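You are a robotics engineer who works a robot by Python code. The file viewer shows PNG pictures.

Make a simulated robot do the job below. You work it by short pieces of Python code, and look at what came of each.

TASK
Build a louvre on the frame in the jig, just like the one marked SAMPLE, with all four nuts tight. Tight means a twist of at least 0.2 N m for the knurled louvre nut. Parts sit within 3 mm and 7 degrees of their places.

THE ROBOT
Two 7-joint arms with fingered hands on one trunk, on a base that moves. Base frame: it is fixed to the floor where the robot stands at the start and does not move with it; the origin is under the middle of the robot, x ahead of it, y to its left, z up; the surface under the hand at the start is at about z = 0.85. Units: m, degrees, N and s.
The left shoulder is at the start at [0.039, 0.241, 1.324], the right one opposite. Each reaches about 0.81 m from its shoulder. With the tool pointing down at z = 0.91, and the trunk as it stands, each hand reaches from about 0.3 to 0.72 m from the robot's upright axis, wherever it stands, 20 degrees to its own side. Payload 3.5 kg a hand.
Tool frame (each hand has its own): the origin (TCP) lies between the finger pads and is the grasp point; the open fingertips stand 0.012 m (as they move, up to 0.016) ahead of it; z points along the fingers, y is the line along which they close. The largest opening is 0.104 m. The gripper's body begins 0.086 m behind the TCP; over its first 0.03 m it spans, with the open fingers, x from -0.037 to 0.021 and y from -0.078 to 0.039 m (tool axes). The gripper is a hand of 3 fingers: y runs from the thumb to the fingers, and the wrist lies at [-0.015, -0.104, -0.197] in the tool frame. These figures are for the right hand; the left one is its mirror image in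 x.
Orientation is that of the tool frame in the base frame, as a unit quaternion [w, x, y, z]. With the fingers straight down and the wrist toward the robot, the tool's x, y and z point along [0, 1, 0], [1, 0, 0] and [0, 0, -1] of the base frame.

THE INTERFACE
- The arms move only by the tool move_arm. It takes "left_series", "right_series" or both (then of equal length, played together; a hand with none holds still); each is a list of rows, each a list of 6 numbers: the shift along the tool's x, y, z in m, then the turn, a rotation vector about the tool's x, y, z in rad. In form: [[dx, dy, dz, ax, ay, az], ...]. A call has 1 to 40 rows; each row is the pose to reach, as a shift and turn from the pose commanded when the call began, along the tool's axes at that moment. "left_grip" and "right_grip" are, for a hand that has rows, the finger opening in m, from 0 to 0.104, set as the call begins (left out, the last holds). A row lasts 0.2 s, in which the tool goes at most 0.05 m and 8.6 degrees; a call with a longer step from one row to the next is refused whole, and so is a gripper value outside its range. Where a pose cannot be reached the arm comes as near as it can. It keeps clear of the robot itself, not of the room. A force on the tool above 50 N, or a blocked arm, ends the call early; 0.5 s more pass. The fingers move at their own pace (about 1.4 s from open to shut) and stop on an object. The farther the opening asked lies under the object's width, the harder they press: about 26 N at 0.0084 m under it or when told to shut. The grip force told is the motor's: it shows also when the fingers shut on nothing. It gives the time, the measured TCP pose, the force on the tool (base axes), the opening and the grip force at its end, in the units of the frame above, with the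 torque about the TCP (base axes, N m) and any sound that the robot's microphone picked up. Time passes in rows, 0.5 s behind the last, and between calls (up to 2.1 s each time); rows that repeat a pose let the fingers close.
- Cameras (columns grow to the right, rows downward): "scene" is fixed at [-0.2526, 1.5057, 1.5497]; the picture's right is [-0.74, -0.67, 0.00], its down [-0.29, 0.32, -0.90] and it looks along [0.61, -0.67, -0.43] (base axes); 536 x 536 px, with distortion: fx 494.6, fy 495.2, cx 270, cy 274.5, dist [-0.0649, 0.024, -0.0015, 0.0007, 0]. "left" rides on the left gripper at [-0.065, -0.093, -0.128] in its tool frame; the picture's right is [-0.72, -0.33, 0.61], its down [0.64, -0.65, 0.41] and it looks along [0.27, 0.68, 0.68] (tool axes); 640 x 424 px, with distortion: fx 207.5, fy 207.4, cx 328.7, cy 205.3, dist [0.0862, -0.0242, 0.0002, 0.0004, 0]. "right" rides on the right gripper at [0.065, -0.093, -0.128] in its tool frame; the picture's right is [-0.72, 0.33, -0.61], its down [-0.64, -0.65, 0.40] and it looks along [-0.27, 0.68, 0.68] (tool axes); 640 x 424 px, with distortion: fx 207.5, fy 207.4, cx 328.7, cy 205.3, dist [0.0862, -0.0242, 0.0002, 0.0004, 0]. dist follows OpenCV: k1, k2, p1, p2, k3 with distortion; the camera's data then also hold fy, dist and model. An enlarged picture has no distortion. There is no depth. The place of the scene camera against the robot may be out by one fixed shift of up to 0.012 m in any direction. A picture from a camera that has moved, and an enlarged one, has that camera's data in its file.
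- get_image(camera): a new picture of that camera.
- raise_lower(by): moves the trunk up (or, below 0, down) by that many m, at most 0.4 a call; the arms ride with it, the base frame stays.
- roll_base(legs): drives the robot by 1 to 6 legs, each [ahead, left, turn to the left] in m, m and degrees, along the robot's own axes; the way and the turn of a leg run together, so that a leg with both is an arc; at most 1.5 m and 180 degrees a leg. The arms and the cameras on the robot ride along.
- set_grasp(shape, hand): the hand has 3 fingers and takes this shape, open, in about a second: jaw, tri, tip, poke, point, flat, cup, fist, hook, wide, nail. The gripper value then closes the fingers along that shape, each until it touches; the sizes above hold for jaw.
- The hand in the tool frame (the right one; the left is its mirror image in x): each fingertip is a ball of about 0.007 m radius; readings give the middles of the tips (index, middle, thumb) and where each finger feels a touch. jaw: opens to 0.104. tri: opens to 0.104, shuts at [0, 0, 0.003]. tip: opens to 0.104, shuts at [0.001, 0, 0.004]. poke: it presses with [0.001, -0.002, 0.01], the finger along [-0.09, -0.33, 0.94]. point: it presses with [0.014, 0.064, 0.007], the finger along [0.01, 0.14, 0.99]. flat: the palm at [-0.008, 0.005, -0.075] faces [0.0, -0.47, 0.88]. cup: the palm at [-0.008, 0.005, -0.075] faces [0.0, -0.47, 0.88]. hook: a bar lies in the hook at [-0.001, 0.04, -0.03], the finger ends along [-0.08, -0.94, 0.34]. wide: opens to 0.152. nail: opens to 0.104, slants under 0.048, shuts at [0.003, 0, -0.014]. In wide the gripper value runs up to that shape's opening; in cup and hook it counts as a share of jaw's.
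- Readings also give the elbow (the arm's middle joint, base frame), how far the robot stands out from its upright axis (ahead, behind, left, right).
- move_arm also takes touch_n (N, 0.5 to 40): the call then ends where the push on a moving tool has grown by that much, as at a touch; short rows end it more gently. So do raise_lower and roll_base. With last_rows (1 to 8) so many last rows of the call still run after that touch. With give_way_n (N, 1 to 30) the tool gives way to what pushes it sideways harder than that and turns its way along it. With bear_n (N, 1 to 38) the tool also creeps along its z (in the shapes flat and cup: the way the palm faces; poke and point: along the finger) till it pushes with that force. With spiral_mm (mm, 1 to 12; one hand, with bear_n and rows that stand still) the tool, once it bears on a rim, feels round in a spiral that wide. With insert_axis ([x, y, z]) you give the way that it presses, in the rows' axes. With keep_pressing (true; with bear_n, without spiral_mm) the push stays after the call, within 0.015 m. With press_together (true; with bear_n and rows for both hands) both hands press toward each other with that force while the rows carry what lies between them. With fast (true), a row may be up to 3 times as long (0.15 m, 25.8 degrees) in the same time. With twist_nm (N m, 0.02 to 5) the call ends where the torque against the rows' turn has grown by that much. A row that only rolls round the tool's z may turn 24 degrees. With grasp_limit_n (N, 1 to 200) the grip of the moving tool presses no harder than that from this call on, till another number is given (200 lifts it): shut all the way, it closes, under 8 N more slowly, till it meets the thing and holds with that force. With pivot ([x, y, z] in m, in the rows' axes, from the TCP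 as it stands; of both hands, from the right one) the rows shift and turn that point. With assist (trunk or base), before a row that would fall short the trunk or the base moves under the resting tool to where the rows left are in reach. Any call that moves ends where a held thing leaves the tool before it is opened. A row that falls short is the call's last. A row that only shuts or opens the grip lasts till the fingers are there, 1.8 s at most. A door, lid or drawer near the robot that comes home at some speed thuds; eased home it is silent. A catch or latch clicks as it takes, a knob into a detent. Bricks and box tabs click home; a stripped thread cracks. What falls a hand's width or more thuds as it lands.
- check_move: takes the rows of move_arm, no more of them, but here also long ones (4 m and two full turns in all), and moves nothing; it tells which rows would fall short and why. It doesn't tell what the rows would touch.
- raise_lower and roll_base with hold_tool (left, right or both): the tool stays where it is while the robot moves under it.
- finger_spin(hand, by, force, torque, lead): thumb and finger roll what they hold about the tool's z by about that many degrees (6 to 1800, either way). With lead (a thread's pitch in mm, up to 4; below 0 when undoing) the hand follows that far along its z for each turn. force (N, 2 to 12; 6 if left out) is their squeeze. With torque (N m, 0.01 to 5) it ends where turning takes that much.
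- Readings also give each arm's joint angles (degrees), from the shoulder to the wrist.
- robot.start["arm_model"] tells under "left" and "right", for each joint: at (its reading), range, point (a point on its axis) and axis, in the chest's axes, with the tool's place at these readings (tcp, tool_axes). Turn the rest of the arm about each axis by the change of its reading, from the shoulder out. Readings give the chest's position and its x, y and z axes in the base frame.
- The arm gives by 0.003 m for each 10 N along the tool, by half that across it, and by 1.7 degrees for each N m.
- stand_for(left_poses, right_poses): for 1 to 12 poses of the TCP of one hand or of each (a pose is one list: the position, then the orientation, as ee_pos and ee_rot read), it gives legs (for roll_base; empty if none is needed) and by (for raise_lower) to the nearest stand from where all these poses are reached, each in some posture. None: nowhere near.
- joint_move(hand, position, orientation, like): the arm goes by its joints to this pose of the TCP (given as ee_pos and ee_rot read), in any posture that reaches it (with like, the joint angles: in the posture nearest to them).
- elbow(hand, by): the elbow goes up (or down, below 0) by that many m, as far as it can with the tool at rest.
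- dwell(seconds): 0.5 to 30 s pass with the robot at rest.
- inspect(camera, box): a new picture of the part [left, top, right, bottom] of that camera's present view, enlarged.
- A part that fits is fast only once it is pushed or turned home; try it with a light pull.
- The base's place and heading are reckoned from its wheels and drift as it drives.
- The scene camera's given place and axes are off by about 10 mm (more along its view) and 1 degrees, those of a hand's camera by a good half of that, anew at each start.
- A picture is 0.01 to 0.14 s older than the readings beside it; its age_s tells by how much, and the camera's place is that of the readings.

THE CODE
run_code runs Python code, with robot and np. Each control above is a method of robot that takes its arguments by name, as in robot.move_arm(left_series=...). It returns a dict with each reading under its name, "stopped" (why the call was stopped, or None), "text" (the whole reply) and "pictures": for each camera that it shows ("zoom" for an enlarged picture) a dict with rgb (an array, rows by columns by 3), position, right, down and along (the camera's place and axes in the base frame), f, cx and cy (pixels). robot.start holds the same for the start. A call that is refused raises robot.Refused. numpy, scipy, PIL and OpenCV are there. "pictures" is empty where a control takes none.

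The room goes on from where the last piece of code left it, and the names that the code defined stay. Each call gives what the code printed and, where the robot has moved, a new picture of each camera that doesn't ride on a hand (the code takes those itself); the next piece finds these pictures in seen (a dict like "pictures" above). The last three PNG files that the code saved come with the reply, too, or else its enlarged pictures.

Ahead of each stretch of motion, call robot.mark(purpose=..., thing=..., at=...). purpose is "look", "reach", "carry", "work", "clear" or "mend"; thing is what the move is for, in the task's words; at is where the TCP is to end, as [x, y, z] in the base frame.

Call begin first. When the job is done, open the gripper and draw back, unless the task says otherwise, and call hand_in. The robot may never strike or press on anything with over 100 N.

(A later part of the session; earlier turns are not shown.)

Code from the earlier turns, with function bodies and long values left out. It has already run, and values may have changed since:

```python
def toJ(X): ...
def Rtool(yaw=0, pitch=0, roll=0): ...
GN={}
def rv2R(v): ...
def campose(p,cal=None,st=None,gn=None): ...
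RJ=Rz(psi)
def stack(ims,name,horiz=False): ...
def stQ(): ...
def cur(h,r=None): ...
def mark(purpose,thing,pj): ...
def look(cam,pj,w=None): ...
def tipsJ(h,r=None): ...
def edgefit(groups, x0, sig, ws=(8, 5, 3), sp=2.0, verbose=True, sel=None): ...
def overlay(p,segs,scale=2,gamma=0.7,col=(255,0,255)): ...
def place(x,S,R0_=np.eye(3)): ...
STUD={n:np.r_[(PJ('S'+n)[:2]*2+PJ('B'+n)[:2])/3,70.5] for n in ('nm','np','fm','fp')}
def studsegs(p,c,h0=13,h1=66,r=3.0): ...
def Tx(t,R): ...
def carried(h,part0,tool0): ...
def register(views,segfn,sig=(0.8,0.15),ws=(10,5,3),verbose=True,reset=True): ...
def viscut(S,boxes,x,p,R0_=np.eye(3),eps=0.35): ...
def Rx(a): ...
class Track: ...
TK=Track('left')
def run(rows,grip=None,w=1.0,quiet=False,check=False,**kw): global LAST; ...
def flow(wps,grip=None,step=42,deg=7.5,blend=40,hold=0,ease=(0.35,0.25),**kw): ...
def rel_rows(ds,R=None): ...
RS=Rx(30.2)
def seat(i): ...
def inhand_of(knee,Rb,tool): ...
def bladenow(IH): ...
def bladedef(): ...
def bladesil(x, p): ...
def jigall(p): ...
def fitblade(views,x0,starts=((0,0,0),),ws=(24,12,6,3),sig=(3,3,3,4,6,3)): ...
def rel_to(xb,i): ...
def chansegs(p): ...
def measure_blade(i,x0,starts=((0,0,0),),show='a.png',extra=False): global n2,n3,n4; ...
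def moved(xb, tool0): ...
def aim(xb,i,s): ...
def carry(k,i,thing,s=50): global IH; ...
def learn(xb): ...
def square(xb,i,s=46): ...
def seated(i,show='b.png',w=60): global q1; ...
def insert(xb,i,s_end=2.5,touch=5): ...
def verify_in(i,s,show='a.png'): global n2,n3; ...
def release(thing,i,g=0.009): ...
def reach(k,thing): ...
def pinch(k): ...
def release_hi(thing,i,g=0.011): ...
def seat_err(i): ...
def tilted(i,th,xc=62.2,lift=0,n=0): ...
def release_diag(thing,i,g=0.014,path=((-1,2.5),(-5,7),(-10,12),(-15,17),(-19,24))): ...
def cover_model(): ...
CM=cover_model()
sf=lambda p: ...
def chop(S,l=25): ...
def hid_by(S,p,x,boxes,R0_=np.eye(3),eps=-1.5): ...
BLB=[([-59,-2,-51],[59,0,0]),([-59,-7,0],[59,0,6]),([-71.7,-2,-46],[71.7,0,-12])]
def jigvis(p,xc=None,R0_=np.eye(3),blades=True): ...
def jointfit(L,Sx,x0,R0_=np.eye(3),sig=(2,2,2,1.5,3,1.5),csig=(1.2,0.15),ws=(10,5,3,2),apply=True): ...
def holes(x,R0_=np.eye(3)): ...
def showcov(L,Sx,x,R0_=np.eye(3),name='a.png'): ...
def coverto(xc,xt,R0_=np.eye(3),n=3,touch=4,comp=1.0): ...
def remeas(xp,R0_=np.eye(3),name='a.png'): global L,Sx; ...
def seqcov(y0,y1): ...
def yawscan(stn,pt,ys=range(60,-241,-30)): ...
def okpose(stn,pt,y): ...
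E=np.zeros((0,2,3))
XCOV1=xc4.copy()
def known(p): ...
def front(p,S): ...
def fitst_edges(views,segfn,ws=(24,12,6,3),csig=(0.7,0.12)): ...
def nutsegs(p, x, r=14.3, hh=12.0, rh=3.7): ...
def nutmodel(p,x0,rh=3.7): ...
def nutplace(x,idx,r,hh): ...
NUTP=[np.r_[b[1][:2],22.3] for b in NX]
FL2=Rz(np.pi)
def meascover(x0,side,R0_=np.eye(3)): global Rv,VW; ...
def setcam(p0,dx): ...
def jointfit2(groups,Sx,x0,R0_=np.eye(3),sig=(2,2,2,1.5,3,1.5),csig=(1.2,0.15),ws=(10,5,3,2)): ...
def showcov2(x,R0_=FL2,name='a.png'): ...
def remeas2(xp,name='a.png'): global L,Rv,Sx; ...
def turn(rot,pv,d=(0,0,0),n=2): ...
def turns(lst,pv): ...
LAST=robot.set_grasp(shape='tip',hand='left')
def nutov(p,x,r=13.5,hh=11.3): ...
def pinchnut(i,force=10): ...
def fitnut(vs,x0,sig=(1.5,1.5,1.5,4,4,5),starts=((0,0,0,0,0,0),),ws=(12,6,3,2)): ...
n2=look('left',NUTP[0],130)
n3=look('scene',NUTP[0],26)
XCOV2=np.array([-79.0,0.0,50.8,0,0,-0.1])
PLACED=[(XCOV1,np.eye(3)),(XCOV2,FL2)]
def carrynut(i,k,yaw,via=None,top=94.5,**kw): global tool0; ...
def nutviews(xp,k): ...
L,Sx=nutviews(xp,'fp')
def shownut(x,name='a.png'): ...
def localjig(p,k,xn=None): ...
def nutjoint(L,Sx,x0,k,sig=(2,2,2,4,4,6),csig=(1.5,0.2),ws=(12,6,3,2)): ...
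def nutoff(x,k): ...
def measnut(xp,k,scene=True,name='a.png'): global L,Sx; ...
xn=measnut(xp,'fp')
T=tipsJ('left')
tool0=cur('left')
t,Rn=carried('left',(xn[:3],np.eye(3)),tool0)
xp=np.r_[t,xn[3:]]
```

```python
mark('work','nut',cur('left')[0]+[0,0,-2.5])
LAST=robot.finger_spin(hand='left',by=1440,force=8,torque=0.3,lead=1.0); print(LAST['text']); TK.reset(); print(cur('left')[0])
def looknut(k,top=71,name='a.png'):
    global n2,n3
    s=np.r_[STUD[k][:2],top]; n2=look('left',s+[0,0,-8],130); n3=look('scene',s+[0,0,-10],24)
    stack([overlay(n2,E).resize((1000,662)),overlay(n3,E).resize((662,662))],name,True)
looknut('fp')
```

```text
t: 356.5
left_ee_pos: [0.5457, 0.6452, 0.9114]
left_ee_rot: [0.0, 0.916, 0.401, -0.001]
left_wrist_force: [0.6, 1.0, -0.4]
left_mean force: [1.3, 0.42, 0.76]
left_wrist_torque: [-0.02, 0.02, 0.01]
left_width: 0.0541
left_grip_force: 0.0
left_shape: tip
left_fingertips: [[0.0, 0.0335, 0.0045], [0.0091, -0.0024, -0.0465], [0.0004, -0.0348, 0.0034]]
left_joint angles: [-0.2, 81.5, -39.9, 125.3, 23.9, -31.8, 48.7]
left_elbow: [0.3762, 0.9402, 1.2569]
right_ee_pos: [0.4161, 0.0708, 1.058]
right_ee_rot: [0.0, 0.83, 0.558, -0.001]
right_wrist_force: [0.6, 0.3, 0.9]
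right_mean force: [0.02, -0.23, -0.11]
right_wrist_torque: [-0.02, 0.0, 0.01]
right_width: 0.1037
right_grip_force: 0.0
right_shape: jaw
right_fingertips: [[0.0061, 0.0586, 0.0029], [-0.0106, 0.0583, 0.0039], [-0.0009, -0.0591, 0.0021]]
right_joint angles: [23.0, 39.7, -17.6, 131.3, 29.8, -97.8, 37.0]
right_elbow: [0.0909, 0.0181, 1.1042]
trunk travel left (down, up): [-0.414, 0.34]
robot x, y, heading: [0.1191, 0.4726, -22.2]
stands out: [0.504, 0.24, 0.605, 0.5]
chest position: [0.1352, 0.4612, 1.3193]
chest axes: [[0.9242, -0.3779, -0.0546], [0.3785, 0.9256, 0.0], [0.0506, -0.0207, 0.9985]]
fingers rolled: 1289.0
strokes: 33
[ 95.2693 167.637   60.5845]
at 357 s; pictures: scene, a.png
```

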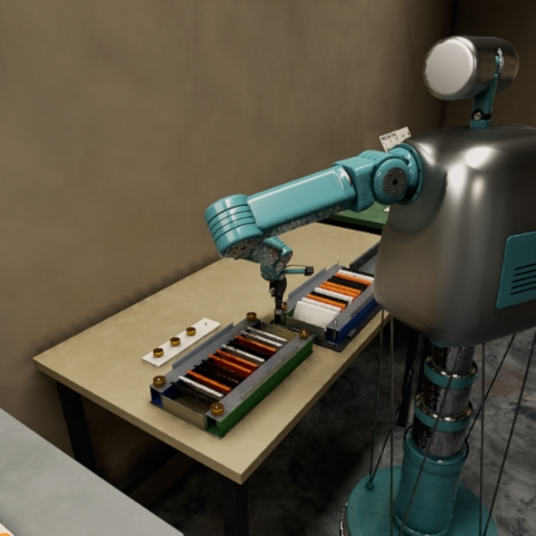

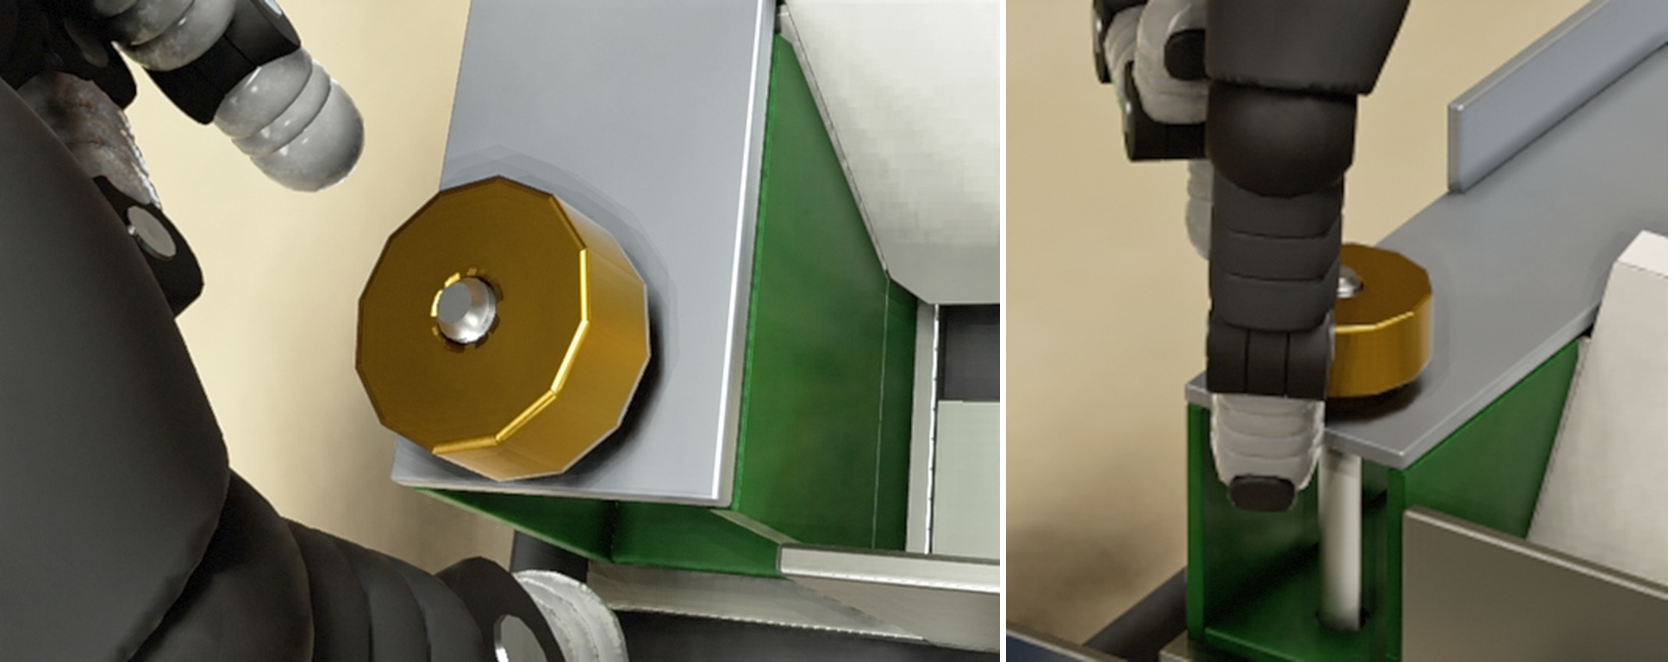

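```python
print({k:v for k,v in LAST.items() if k not in ('text','pictures') and not k.startswith('right')})
xp=np.r_[STUD['fp'][:2],70,0,0,0]
L,Sx=nutviews(xp,'fp'); register(L,lambda p:localjig(p,'fp',xp),sig=(1.5,0.2),ws=(14,7,4,2.5))
x=fitnut(L[:1]+Sx,xp,starts=[(0,0,0,0,0,a) for a in (0,10,20)],ws=(12,6,3,2),sig=(1,1,2,1,1,6)); print(x)
xs=np.array([123,249.5,61,0,0,0.]); q=[look('scene',xs[:3],22),look('left',xs[:3],107)]
xsn=fitnut(q,xs,starts=[(du,dv,0,0,0,a) for a in (0,10,20) for du in (-1.5,1.5) for dv in (-1.5,1.5)],ws=(16,8,4,2),sig=(3,3,2,1,1,6))
stack([stack([overlay(L[0],nutov(L[0],x)).resize((800,530)),overlay(Sx[0],nutov(Sx[0],x)).resize((530,530))],None,True),stack([overlay(q[1],nutov(q[1],xsn)).resize((800,530)),overlay(q[0],nutov(q[0],xsn)).resize((530,530))],None,True)],'a.png')
```

```text
{'stopped': None, 't': 356.5, 'left_ee_pos': [0.5457, 0.6452, 0.9114], 'left_ee_rot': [0.0, 0.916, 0.401, -0.001], 'left_wrist_force': [0.6, 1.0, -0.4], 'left_mean force': [1.3, 0.42, 0.76], 'left_wrist_torque': [-0.02, 0.02, 0.01], 'left_width': 0.0541, 'left_grip_force': 0.0, 'left_shape': 'tip', 'left_fingertips': [[0.0, 0.0335, 0.0045], [0.0091, -0.0024, -0.0465], [0.0004, -0.0348, 0.0034]], 'left_joint angles': [-0.2, 81.5, -39.9, 125.3, 23.9, -31.8, 48.7], 'left_elbow': [0.3762, 0.9402, 1.2569], 'trunk travel left (down, up)': [-0.414, 0.34], 'robot x, y, heading': [0.1191, 0.4726, -22.2], 'stands out': [0.504, 0.24, 0.605, 0.5], 'chest position': [0.1352, 0.4612, 1.3193], 'chest axes': [[0.9242, -0.3779, -0.0546], [0.3785, 0.9256, 0.0], [0.0506, -0.0207, 0.9985]], 'fingers rolled': 1289.0, 'strokes': 33}
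n 518 median 0.47 inl 0.73 x [ 1.56 -1.75 -0.25  0.13  0.29  0.25] sd [0.24 0.2  0.35 0.06 0.1  0.06]
nut [224, 110] [ 79.78 168.41  68.86   0.34   0.17  24.  ]
[ 79.7818 168.4077  68.862    0.343    0.17    24.0048]
nut [227, 123] [124.44 249.46  61.14   0.36   0.66   0.24]
at 357 s; pictures: a.png
```

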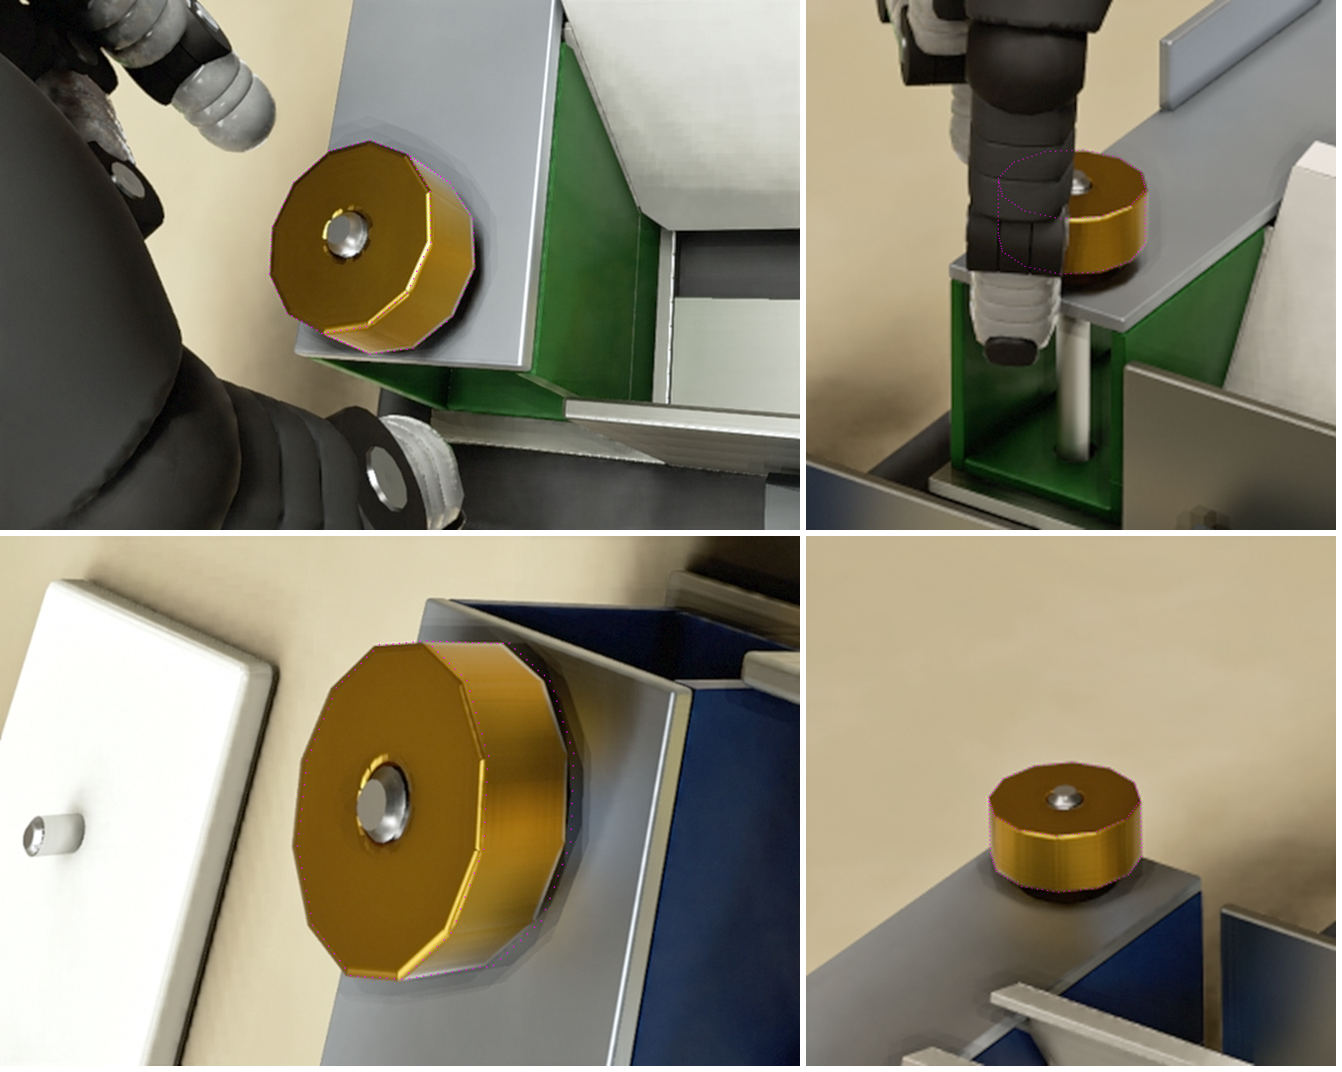

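```python
def camcorr(p):
    # rigid correction believed->true implied by the camera's registration (J mm)
    R,o=campose(p); k=p['_k']; g=GN[k].copy(); GN[k]=np.zeros(6); R0_,o0=campose(p); GN[k]=g
    D=RJ.T@R@R0_.T@RJ; return lambda X: (np.asarray(X,float)-toJ(o0)*1000)@D.T+toJ(o)*1000
cc=camcorr(L[0]); tp=cur('left')[0]; bias=cc(tp)-tp; print('true-believed',bias)
c=np.r_[STUD['fp'][:2],66.6]-bias; mark('reach','nut',c)
p,R=TK.now()
flow([(p+(c-p)*[0.6,0.6,1.1],Rtool(-24),5),(c,Rtool(9))],step=20,deg=8,ease=(0.4,0.4))
print(np.round(tipsJ('left')+bias-np.r_[STUD['fp'][:2],68.9],1).tolist(), LAST["left joints allow a turn about the tool's z of"] if "left joints allow a turn about the tool's z of" in LAST else '')
looknut('fp')
```

```text
true-believed [-1.0882  1.0215  0.8464]
t 359.0 J [ 80.8 167.4  66.1] err [-0.   0.   0.1 -0.1 -0.  -0. ] F [ 0.8  0.5 -0.5] w 0.0541 g 0.2 touch 0 []
[[32.9, 5.4, -6.4], [-4.0, 9.0, 44.5], [-34.6, -4.8, -5.4]] [70.0, -50.0]
at 359 s; pictures: scene, a.png
```

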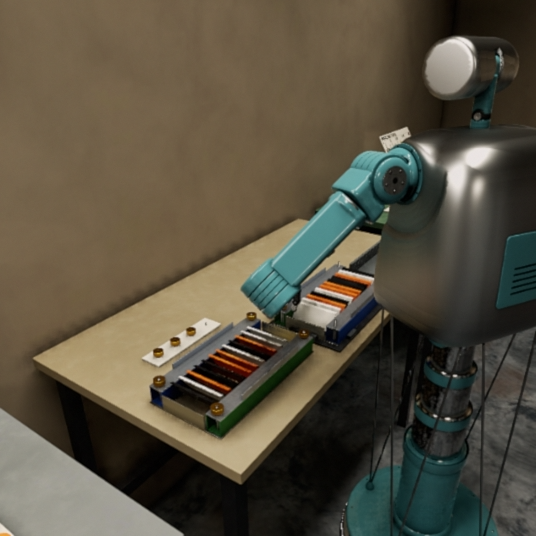

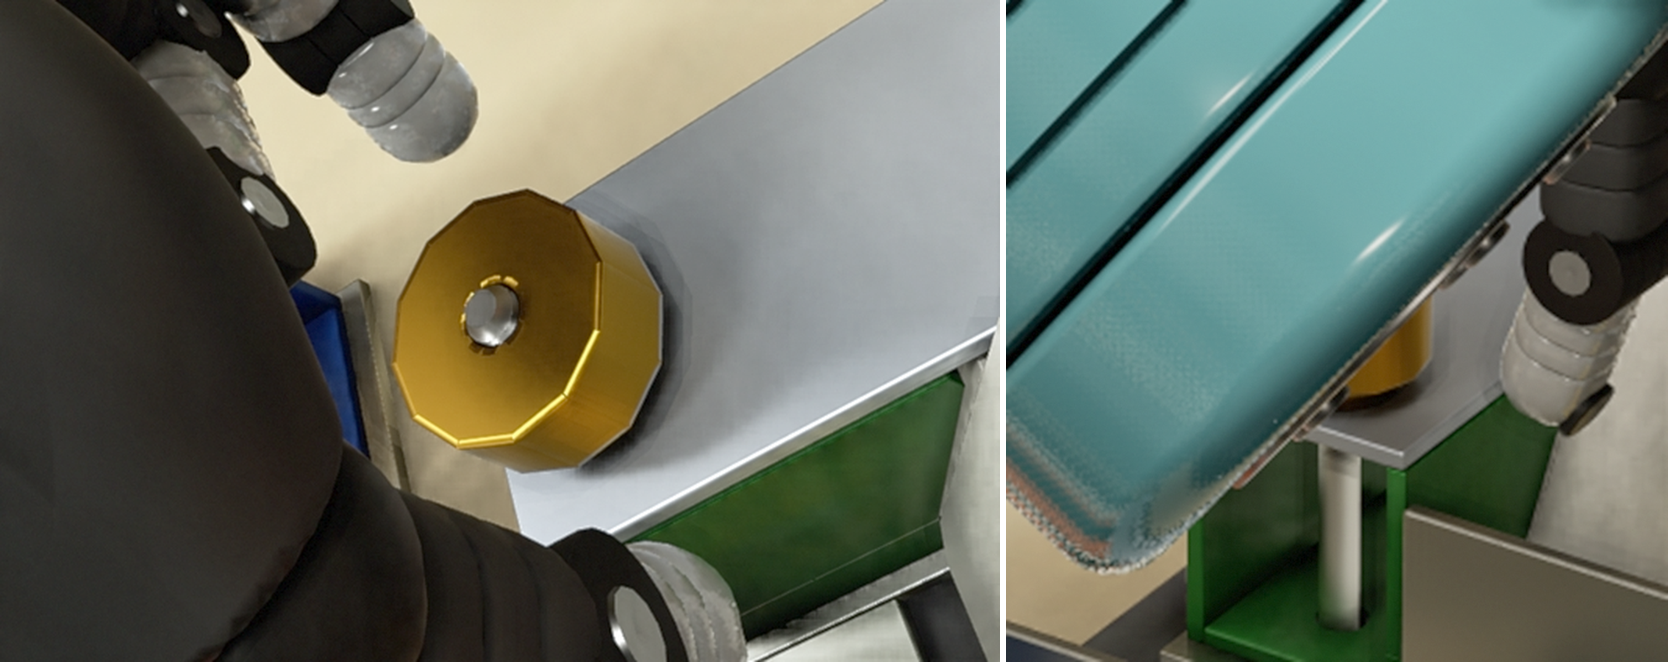

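```python
print('elbow',toJ(stQ()[0]@np.array(LAST['left_elbow'])+stQ()[1])*1000)
def tz():
    Q,_=stQ(); F=(Q@LAST['left_wrist_force'])@RJ; T=(Q@LAST['left_wrist_torque'])@RJ; return np.round(F,1),np.round(T,3)
def yawJ(R=None):
    R=cur('left')[1] if R is None else R; y=(RJ.T@R)[:,1]; return np.degrees(np.arctan2(y[1],y[0]))
mark('work','nut',cur('left')[0])
run(rel_rows([[0.3,0,0.3]]*5),0.0,grasp_limit_n=24); print(tz(),LAST['left_fingertips'],LAST['left_touch'])
pv=np.r_[STUD['fp'][:2],66]-bias
print(yawJ())
run(turns([([0,0,-a],[0,0,0]) for a in np.arange(5,66,5)],pv),twist_nm=0.3,check=True); print(tz(),yawJ(),LAST['left_fingertips'],LAST['left_touch'])
looknut('fp')
```

```text
elbow [-70.8924 445.0605 272.6845]
t 361.8 J [ 80.5 167.4  65.8] err [-0.4  0.1 -0.3  0.1 -0.  -0. ] F [-0.7  0.3 -0.4] w 0.0193 g 24.4 touch 3 []
(array([-0.7,  0.3, -0.4]), array([0.033, 0.015, 0.06 ])) [[-0.001, 0.0156, 0.0042], [0.0094, -0.003, -0.0573], [-0.001, -0.0179, 0.0035]] [[-0.0012, 0.0116, 0.0043], None, [-0.0003, -0.0129, 0.0027]]
8.928299753456738
STOP/RESET stopped in row 10 (left hand): the torque grew by the amount asked; the commanded pose is now the measured one
t 365.6 J [ 81.4 167.7  66. ] err [0. 0. 0. 0. 0. 0.] F [-0.3  0.5 -0.7] w 0.0184 g 23.5 touch 3 []
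(array([-0.3,  0.5, -0.7]), array([-0.02 ,  0.003,  0.37 ])) -35.292501641551084 [[0.0001, 0.0158, 0.0041], [0.0091, -0.0021, -0.0593], [-0.0039, -0.0177, 0.0028]] [[-0.0017, 0.0122, 0.0044], None, [-0.0018, -0.0139, 0.0025]]
at 366 s; pictures: scene, a.png
```

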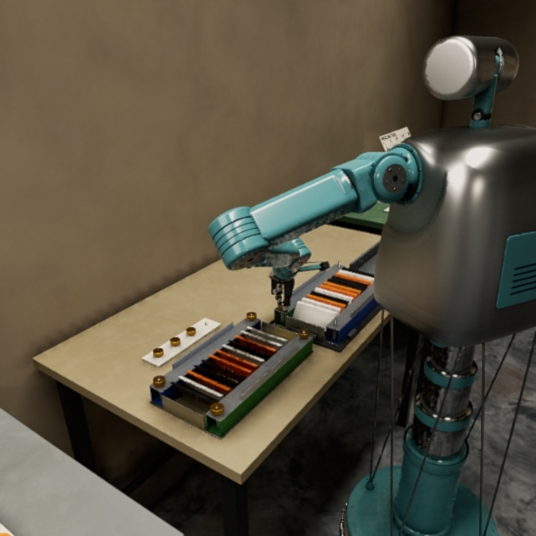

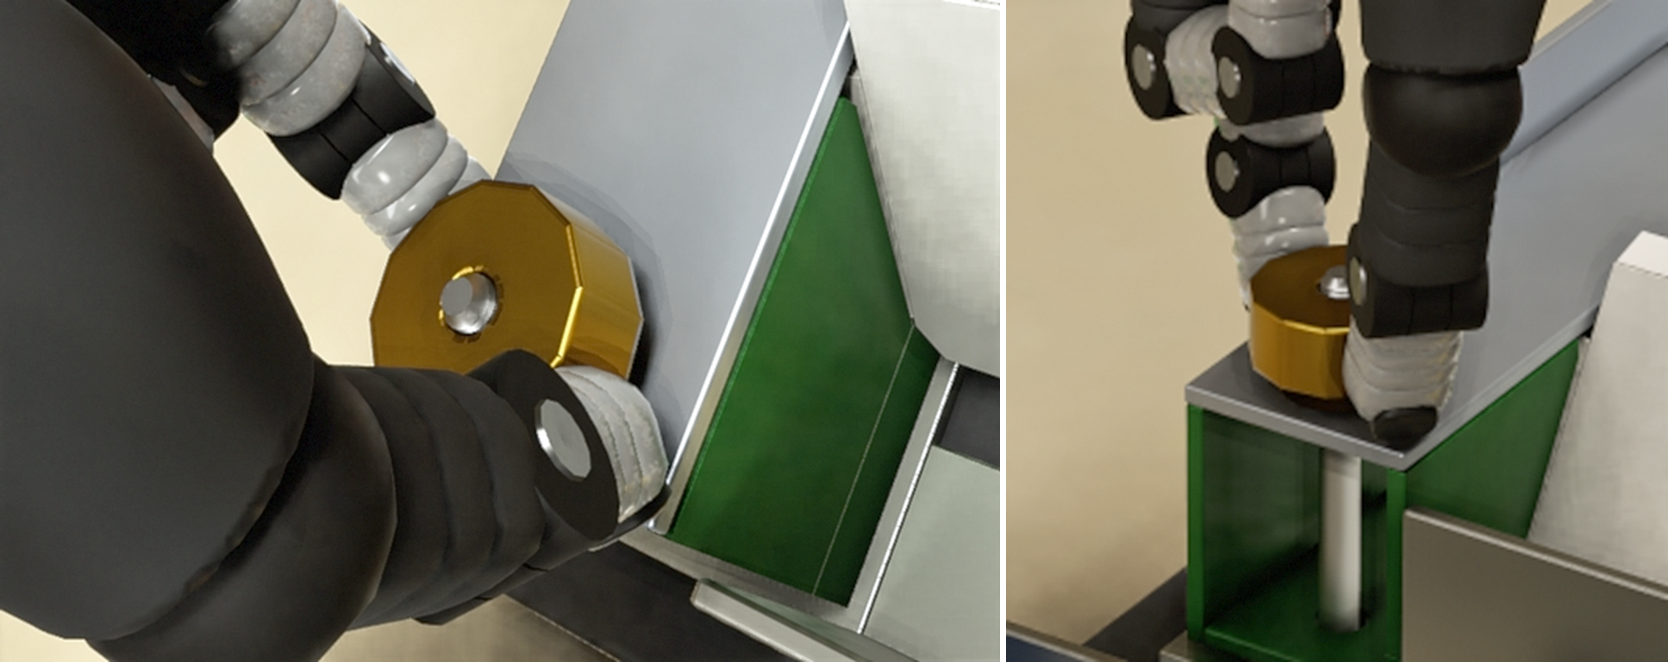

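```python
def nutstate(k,top=69,scene=True):
    global L,Sx
    xp=np.r_[STUD[k][:2],top,0,0,0]; L,Sx=nutviews(xp,k); register(L,lambda p:localjig(p,k,xp),sig=(1.5,0.2),ws=(14,7,4,2.5),verbose=False)
    return fitnut(L[:1]+(Sx if scene else []),xp,starts=[(0,0,0,0,0,a) for a in (0,7.5,15,22.5)],ws=(12,6,3,2),sig=(1,1,2,1,1,6))
x=nutstate('fp')
print(robot.dwell.__doc__ if hasattr(robot.dwell,'__doc__') else '')
print(LAST['left_wrist_torque'])
```

```text
nut [98, 140] [ 81.31 165.49  66.69   0.41   0.11  22.21]
None
[-0.02, 0.0, 0.37]
at 366 s; pictures: 1625_zoom.png, 1627_zoom.png, 1629_zoom.png
```

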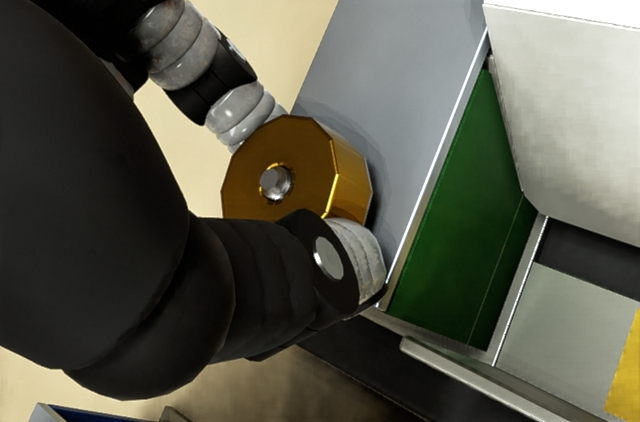

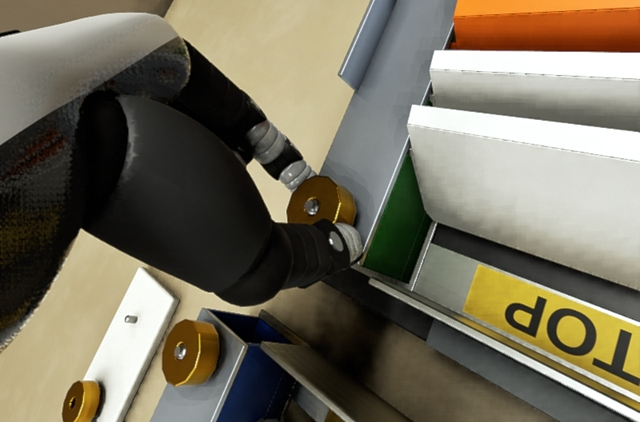

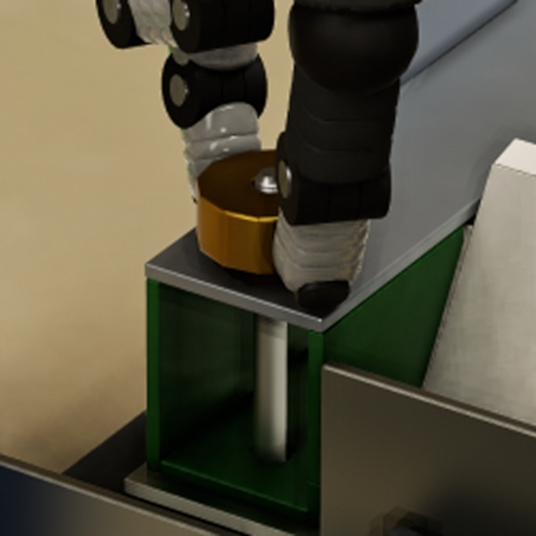

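```python
def leavenut(g=0.040):
    p,R=TK.now(); mark('clear','nut',p+[0,0,22]); run(rel_rows([[0,0,0],[0,0,1],[0,0,8],[0,0,22]]),g); print(LAST.get('left_touch'))
def reachnut(i,yaw,via=None):
    p,R=TK.now(); R1=Rtool(yaw); c=NUTP[i]+[0,0,-1.8]+(RJ.T@R1)@[0,0.5,0]; mark('reach','nut',c)
    W=(via or [])+[(c*[1,1,0]+[0,0,108],R1,50),(c+[0,0,30],R1,10),(c,R1)]
    flow(W,0.040,step=44,ease=(0.4,0.12))
    global n2,n3,bias
    x0=np.r_[NUTP[i],0,0,0]; n2=look('left',NUTP[i],160); n3=look('scene',NUTP[i],30)
    x=fitnut([n2],x0,sig=(2,2,1,0.3,0.3,1),starts=[(0,0,0,0,0,0),(2,0,0,0,0,0),(-2,0,0,0,0,0),(0,2,0,0,0,0),(0,-2,0,0,0,0)],ws=(16,8,4,2)); bias=NUTP[i]-x[:3]
    print('bias',np.round(bias,1),'tips',np.round(tipsJ('left')+bias-NUTP[i],1).tolist())
    stack([overlay(n2,nutov(n2,x)).resize((1000,662)),overlay(n3,nutov(n3,x0)).resize((662,662))],'a.png',True)
leavenut()
x=nutstate('fp')
reachnut(1,-45,via=[(TK.now()[0]+[14,14,24],Rtool(-38),20)])
```

```text
t 367.8 J [ 81.2 168.5  88.7] err [-0.   0.2  0.2  0.  -0.  -0.1] F [0.  0.8 0.2] w 0.039 g 0.1 touch 0 []
None
nut [174, 178] [ 81.41 165.36  66.87   0.34   0.84  23.03]
t 371.6 J [250.4 346.2  19.8] err [-0.8 -1.6 -0.1  0.  -0.1 -0. ] F [-0.1  0.   0.2] w 0.0392 g 0.0 touch 3 []
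nut [202] [250.56 349.49  23.17   0.16   0.18  -0.42]
bias [ 0.4  0.5 -0.9] tips [[19.4, -22.7, -7.0], [2.8, 5.9, 44.2], [-20.8, 17.4, -5.6]]
at 372 s; pictures: scene, a.png
```

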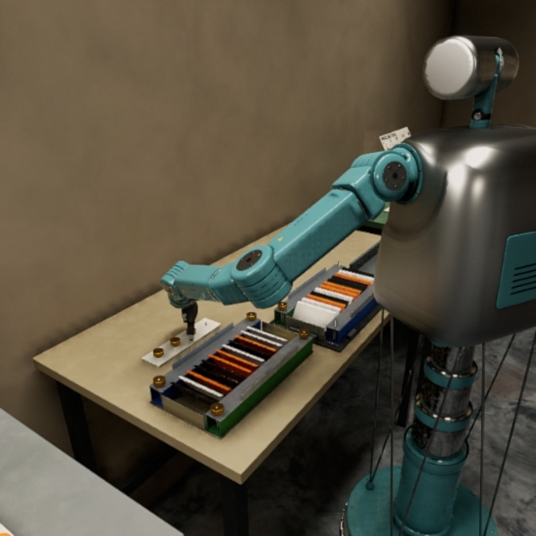

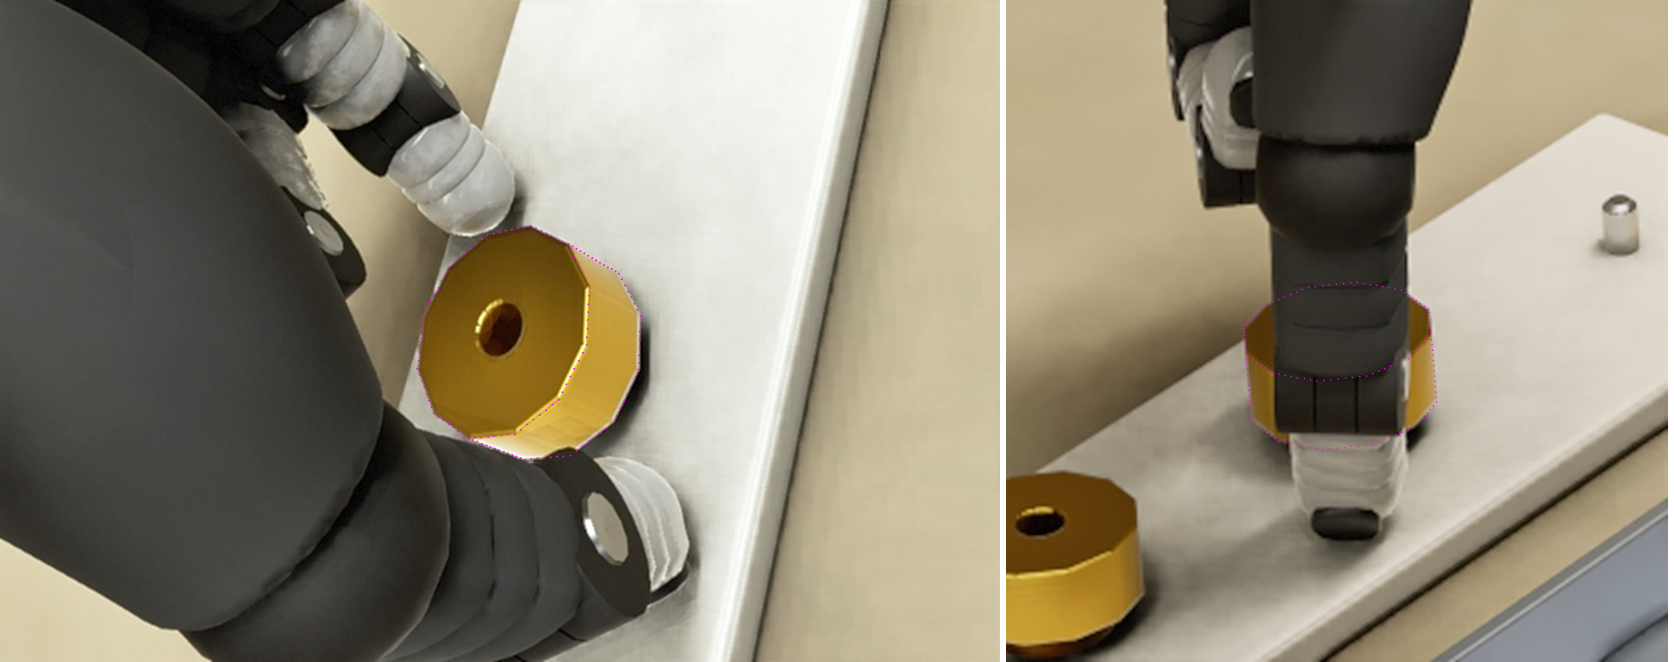

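```python
print(LAST['left_touch'])
def pinchnut(i,force=10,gain=1.0):
    T=tipsJ('left')+bias*[1,1,0.5]; m=(T[0]+T[2])/2; d=(NUTP[i]+[0,0,-5.2]-m)*gain
    run(rel_rows([d]*4),0.0,w=0.5,grasp_limit_n=force)
    print(np.round(d,1),LAST['left_fingertips'],np.round(tipsJ('left')+bias-NUTP[i],1).tolist(),LAST.get('left_touch'))
    assert LAST['left_grip_force']>0.6*force
pinchnut(1)
xp=carrynut(1,'nm',-45,via=[(np.array([90,110,135.]),Rtool(-45),90)]); print(xp)
xn=measnut(xp,'nm',scene=False)
Rv=[look('right',[-80,-172,70],170)]; overlay(Rv[0],front(Rv[0],np.concatenate([nutov(Rv[0],xn),localjig(Rv[0],'nm',xn)]))).save('b.png')
```

```text
[[-0.0033, 0.0288, 0.0132], None, None]
t 372.9 J [251.9 350.   21.6] err [-0.1 -0.3  0.9  0.  -0.1  0.1] F [ 2.2 -0.3  0. ] w 0.0192 g 9.8 touch 3 []
[0.7 2.6 0.7] [[0.0007, 0.0158, 0.0036], [0.0082, -0.0032, -0.0502], [-0.0001, -0.0196, 0.003]] [[13.0, -10.2, -5.2], [4.9, 8.7, 48.6], [-12.6, 14.3, -4.6]] [[-0.0022, 0.0119, 0.0037], None, [-0.0019, -0.0138, 0.003]]
t 377.3 J [ -77.4 -168.5   91.6] err [ 0.5 -0.2 -0.7 -0.1  0.1 -0.2] F [-0.1 -0.3 -0.7] w 0.0176 g 10.1 touch 3 []
[ -78.3577 -168.5793   92.3005    0.        0.        0.    ]
n 446 median 0.89 inl 0.59 x [ 2.86 -1.78  0.11  0.2   0.52 -0.1 ] sd [0.35 0.51 0.31 0.13 0.11 0.09]
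nut [177] [ -81.18 -168.71   93.69    3.55    0.07    1.92]
 left only (array([-1.62,  0.22,  5.42]), array([3.5, 0.1]))
n 923 median 0.41 inl 0.76 x [ -82.22 -168.89   93.58    3.56   -1.02    1.77    3.41   -0.14    2.29    0.05    1.15    0.13] sd [0.27 0.12 0.32 0.42 0.32 1.01 0.2  0.43 0.17 0.11 0.06 0.08]
 joint (array([-2.34,  0.04,  5.31]), array([ 3.6, -1. ]))
at 377 s; pictures: scene, a.png, b.png
```

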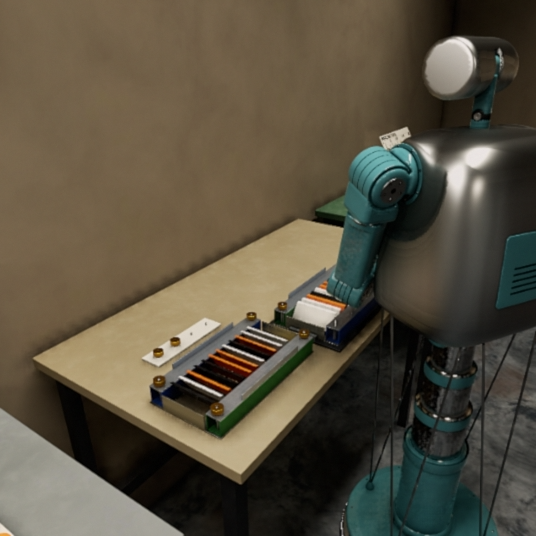

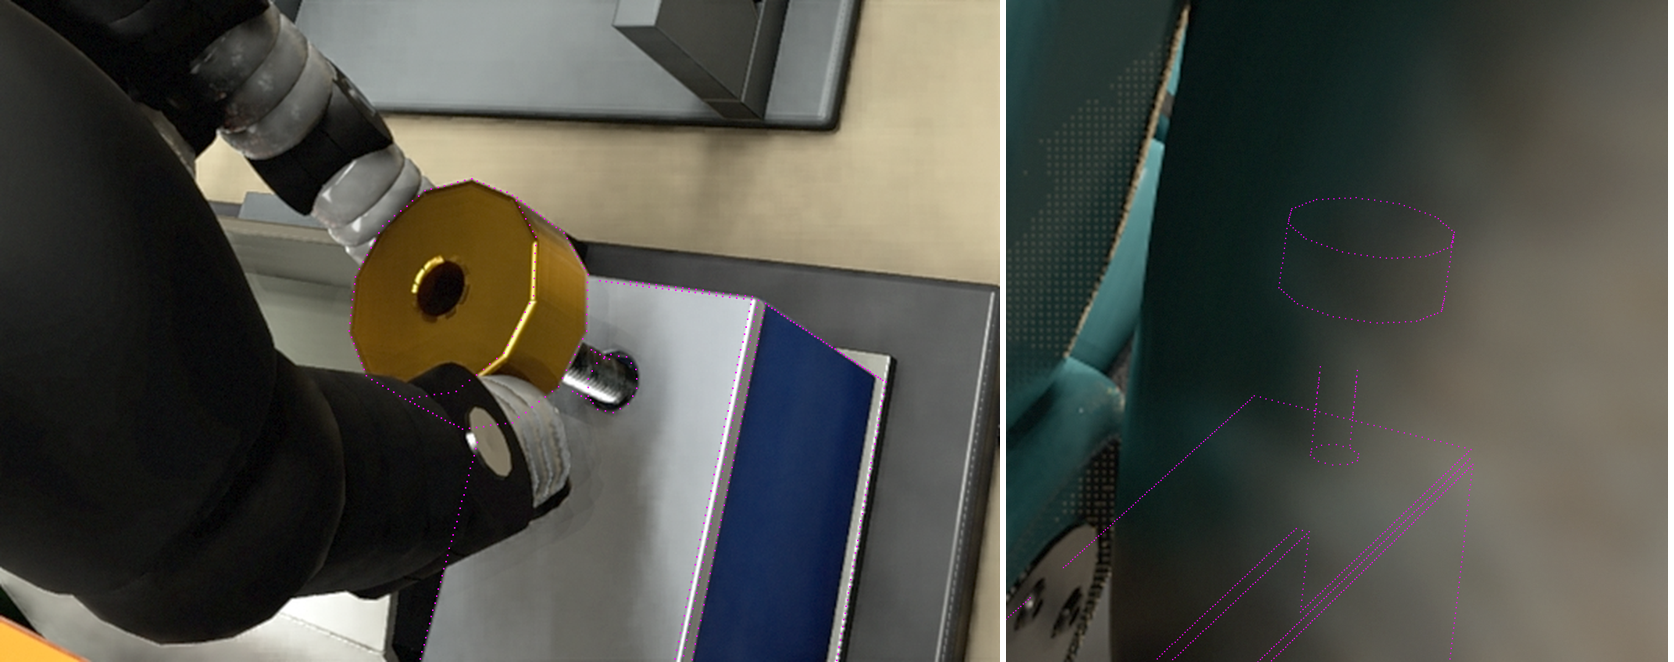

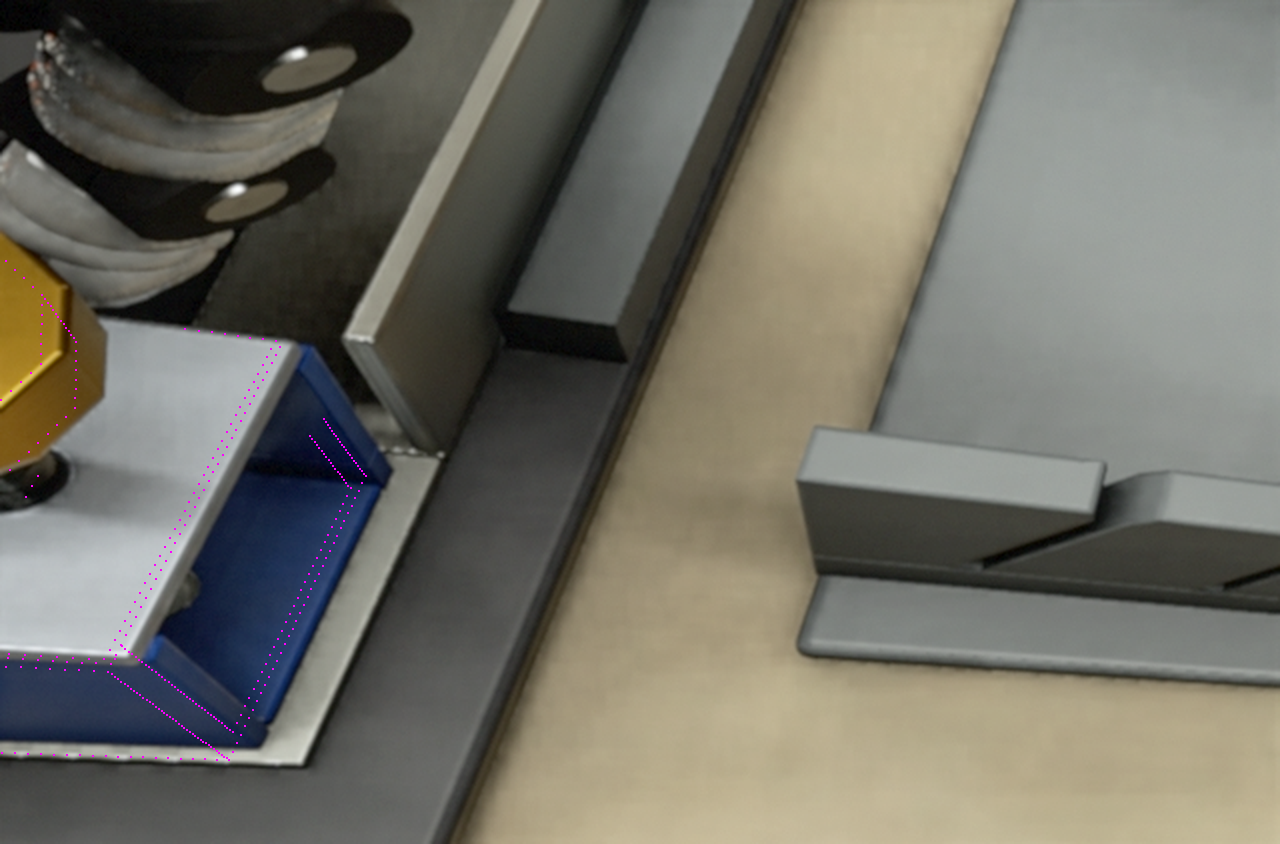

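```python
def elbowJ(): return np.round(toJ(stQ()[0]@np.array(LAST['left_elbow'])+stQ()[1])*1000)
print('elbow',elbowJ(),LAST['left_joint angles'])
def nutjoint2(groups,Sx,x0,k,sig=(2,2,2,4,4,6),csig=(1.5,0.15),ws=(12,6,3,2)):
    ci=0 if k[0]=='f' else 1; xc_,Rc_=PLACED[ci]; G=[]; c=np.r_[STUD[k][:2],55]; I={id(p):nutmodel(p,x0) for p in sum(groups,[])+Sx}
    def covS(p):
        S=chop(place(xc_,viscut(*CM,xc_,p,Rc_),Rc_),8); S=S[np.linalg.norm(S.mean(1)-c,axis=1)<90]; S=S[np.minimum(S[:,0,2],S[:,1,2])>xc_[2]+0.5]; h=np.zeros(len(S),bool)
        for i in range(12): h|=hid_by(S,p,Tx(seat(i),RS),BLB,eps=-0.8)
        h|=hid_by(S,p,np.r_[x0[:3],0,0,0],[([-12.5,-12.5,-12],[12.5,12.5,0])],eps=0); return front(p,S[~h])
    def stS(p):
        S=chop(studsegs(p,STUD[k],54,68),2.5); return front(p,S[~hid_by(S,p,np.r_[x0[:3],0,0,0],[([-12.5,-12.5,-12],[12.5,12.5,0])],eps=0)])
    for gi,L_ in enumerate(groups):
        oj=toJ(campose(L_[0])[1])*1000; CS={id(p):covS(p) for p in L_}; SS={id(p):stS(p) for p in L_}
        cam=lambda x,S,oj=oj,gi=gi:(S-oj)@rv2R(np.radians(x[11+6*gi:14+6*gi])).T+oj+x[8+6*gi:11+6*gi]
        G+=[(L_,lambda x,p,cam=cam,CS=CS,SS=SS:cam(x,np.concatenate([CS[id(p)]+[x[6],x[7],0],SS[id(p)]]))),(L_[:1],lambda x,p,cam=cam:cam(x,nutplace(x[:6],I[id(p)],13.47,11.25)))]
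    if Sx:
        CS2={id(p):covS(p) for p in Sx}; G+=[(Sx,lambda x,p:np.concatenate([nutplace(x[:6],I[id(p)],13.47,11.25),CS2[id(p)]+[x[6],x[7],0]]))]
    x=edgefit(G,np.r_[x0,0,0,np.zeros(6*len(groups))],list(sig)+[0.5,0.5]+([csig[0]]*3+[csig[1]]*3)*len(groups),ws=ws,sp=1.0)
    for gi,L_ in enumerate(groups): setcam(L_[0],x[8+6*gi:14+6*gi])
    return x[:6]
GN[L[0]['_k']]=np.zeros(6); setcam(L[0],np.array([2.8,-1.5,0,0,0,0.])); campose(Rv[0]); GN[Rv[0]['_k']]=np.zeros(6); setcam(Rv[0],np.array([0.3,-2.3,0,0,0,0.]))
x0=fitnut(L[:1],xn+[1,0,0,0,0,0])
xn=nutjoint2([L,Rv],[],x0,'nm',ws=(10,5,3,2)); print(nutoff(xn,'nm'))
ov=lambda q: overlay(q,front(q,np.concatenate([nutov(q,xn),localjig(q,'nm',xn)])))
stack([ov(L[0]),ov(Rv[0]).crop((0,100,500,844))],'a.png',True)
```

```text
elbow [-119.  173.  182.] [20.6, 0.6, -57.9, 109.7, -11.2, -92.3, 43.9]
nut [177] [ -82.28 -168.75   92.77    3.81    0.57    1.89]
n 543 median 0.23 inl 0.82 x [ -81.64 -168.05   95.08    2.16    2.      1.5    -0.09    0.35   -1.46   -0.67   -1.41    0.08   -0.05    0.13    0.73    0.58   -0.22   -0.17
    0.07    0.04] sd [0.44 0.15 0.17 0.26 0.27 0.68 0.43 0.14 0.5  0.44 0.31 0.11 0.11 0.09 0.75 0.68 0.77 0.12 0.12 0.1 ]
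(array([-2.66,  0.46,  6.81]), array([2.2, 2. ]))
at 377 s; pictures: a.png
```

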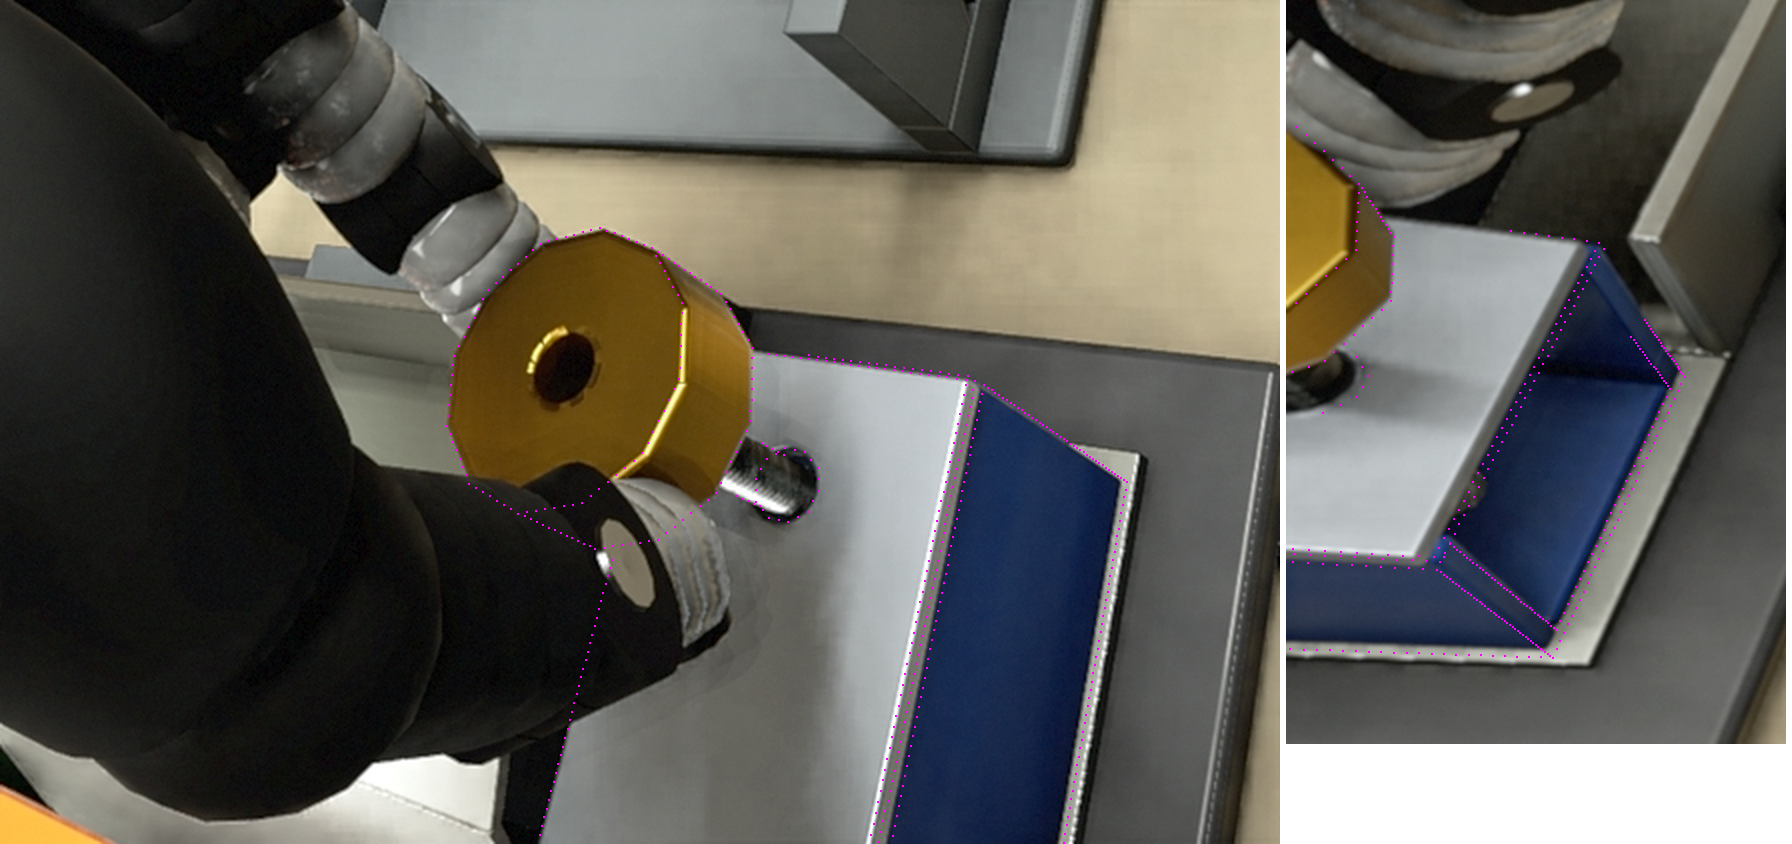

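```python
tool0=cur('left')
run(rel_rows([[2.1,-0.3,-z] for z in (2.5,5.5,8.5,11.5,14.5,17.5,20,22,24)]),touch_n=3)
print(LAST['left_touch'],elbowJ()); looknut('nm',73)
```

```text
STOP/RESET stopped in row 9 (left hand): the force on the tool changed by as much as was asked; the commanded pose now lies on the row's line, as far along as the tool got
t 379.8 J [ -74.3 -167.9   69.1] err [0. 0. 0. 0. 0. 0.] F [ 1.1 -0.7  0.1] w 0.0168 g 9.7 touch 3 []
[[-0.0015, 0.0128, 0.0039], None, [-0.0022, -0.0134, 0.0033]] [-119.  184.  183.]
at 380 s; pictures: scene, a.png
```

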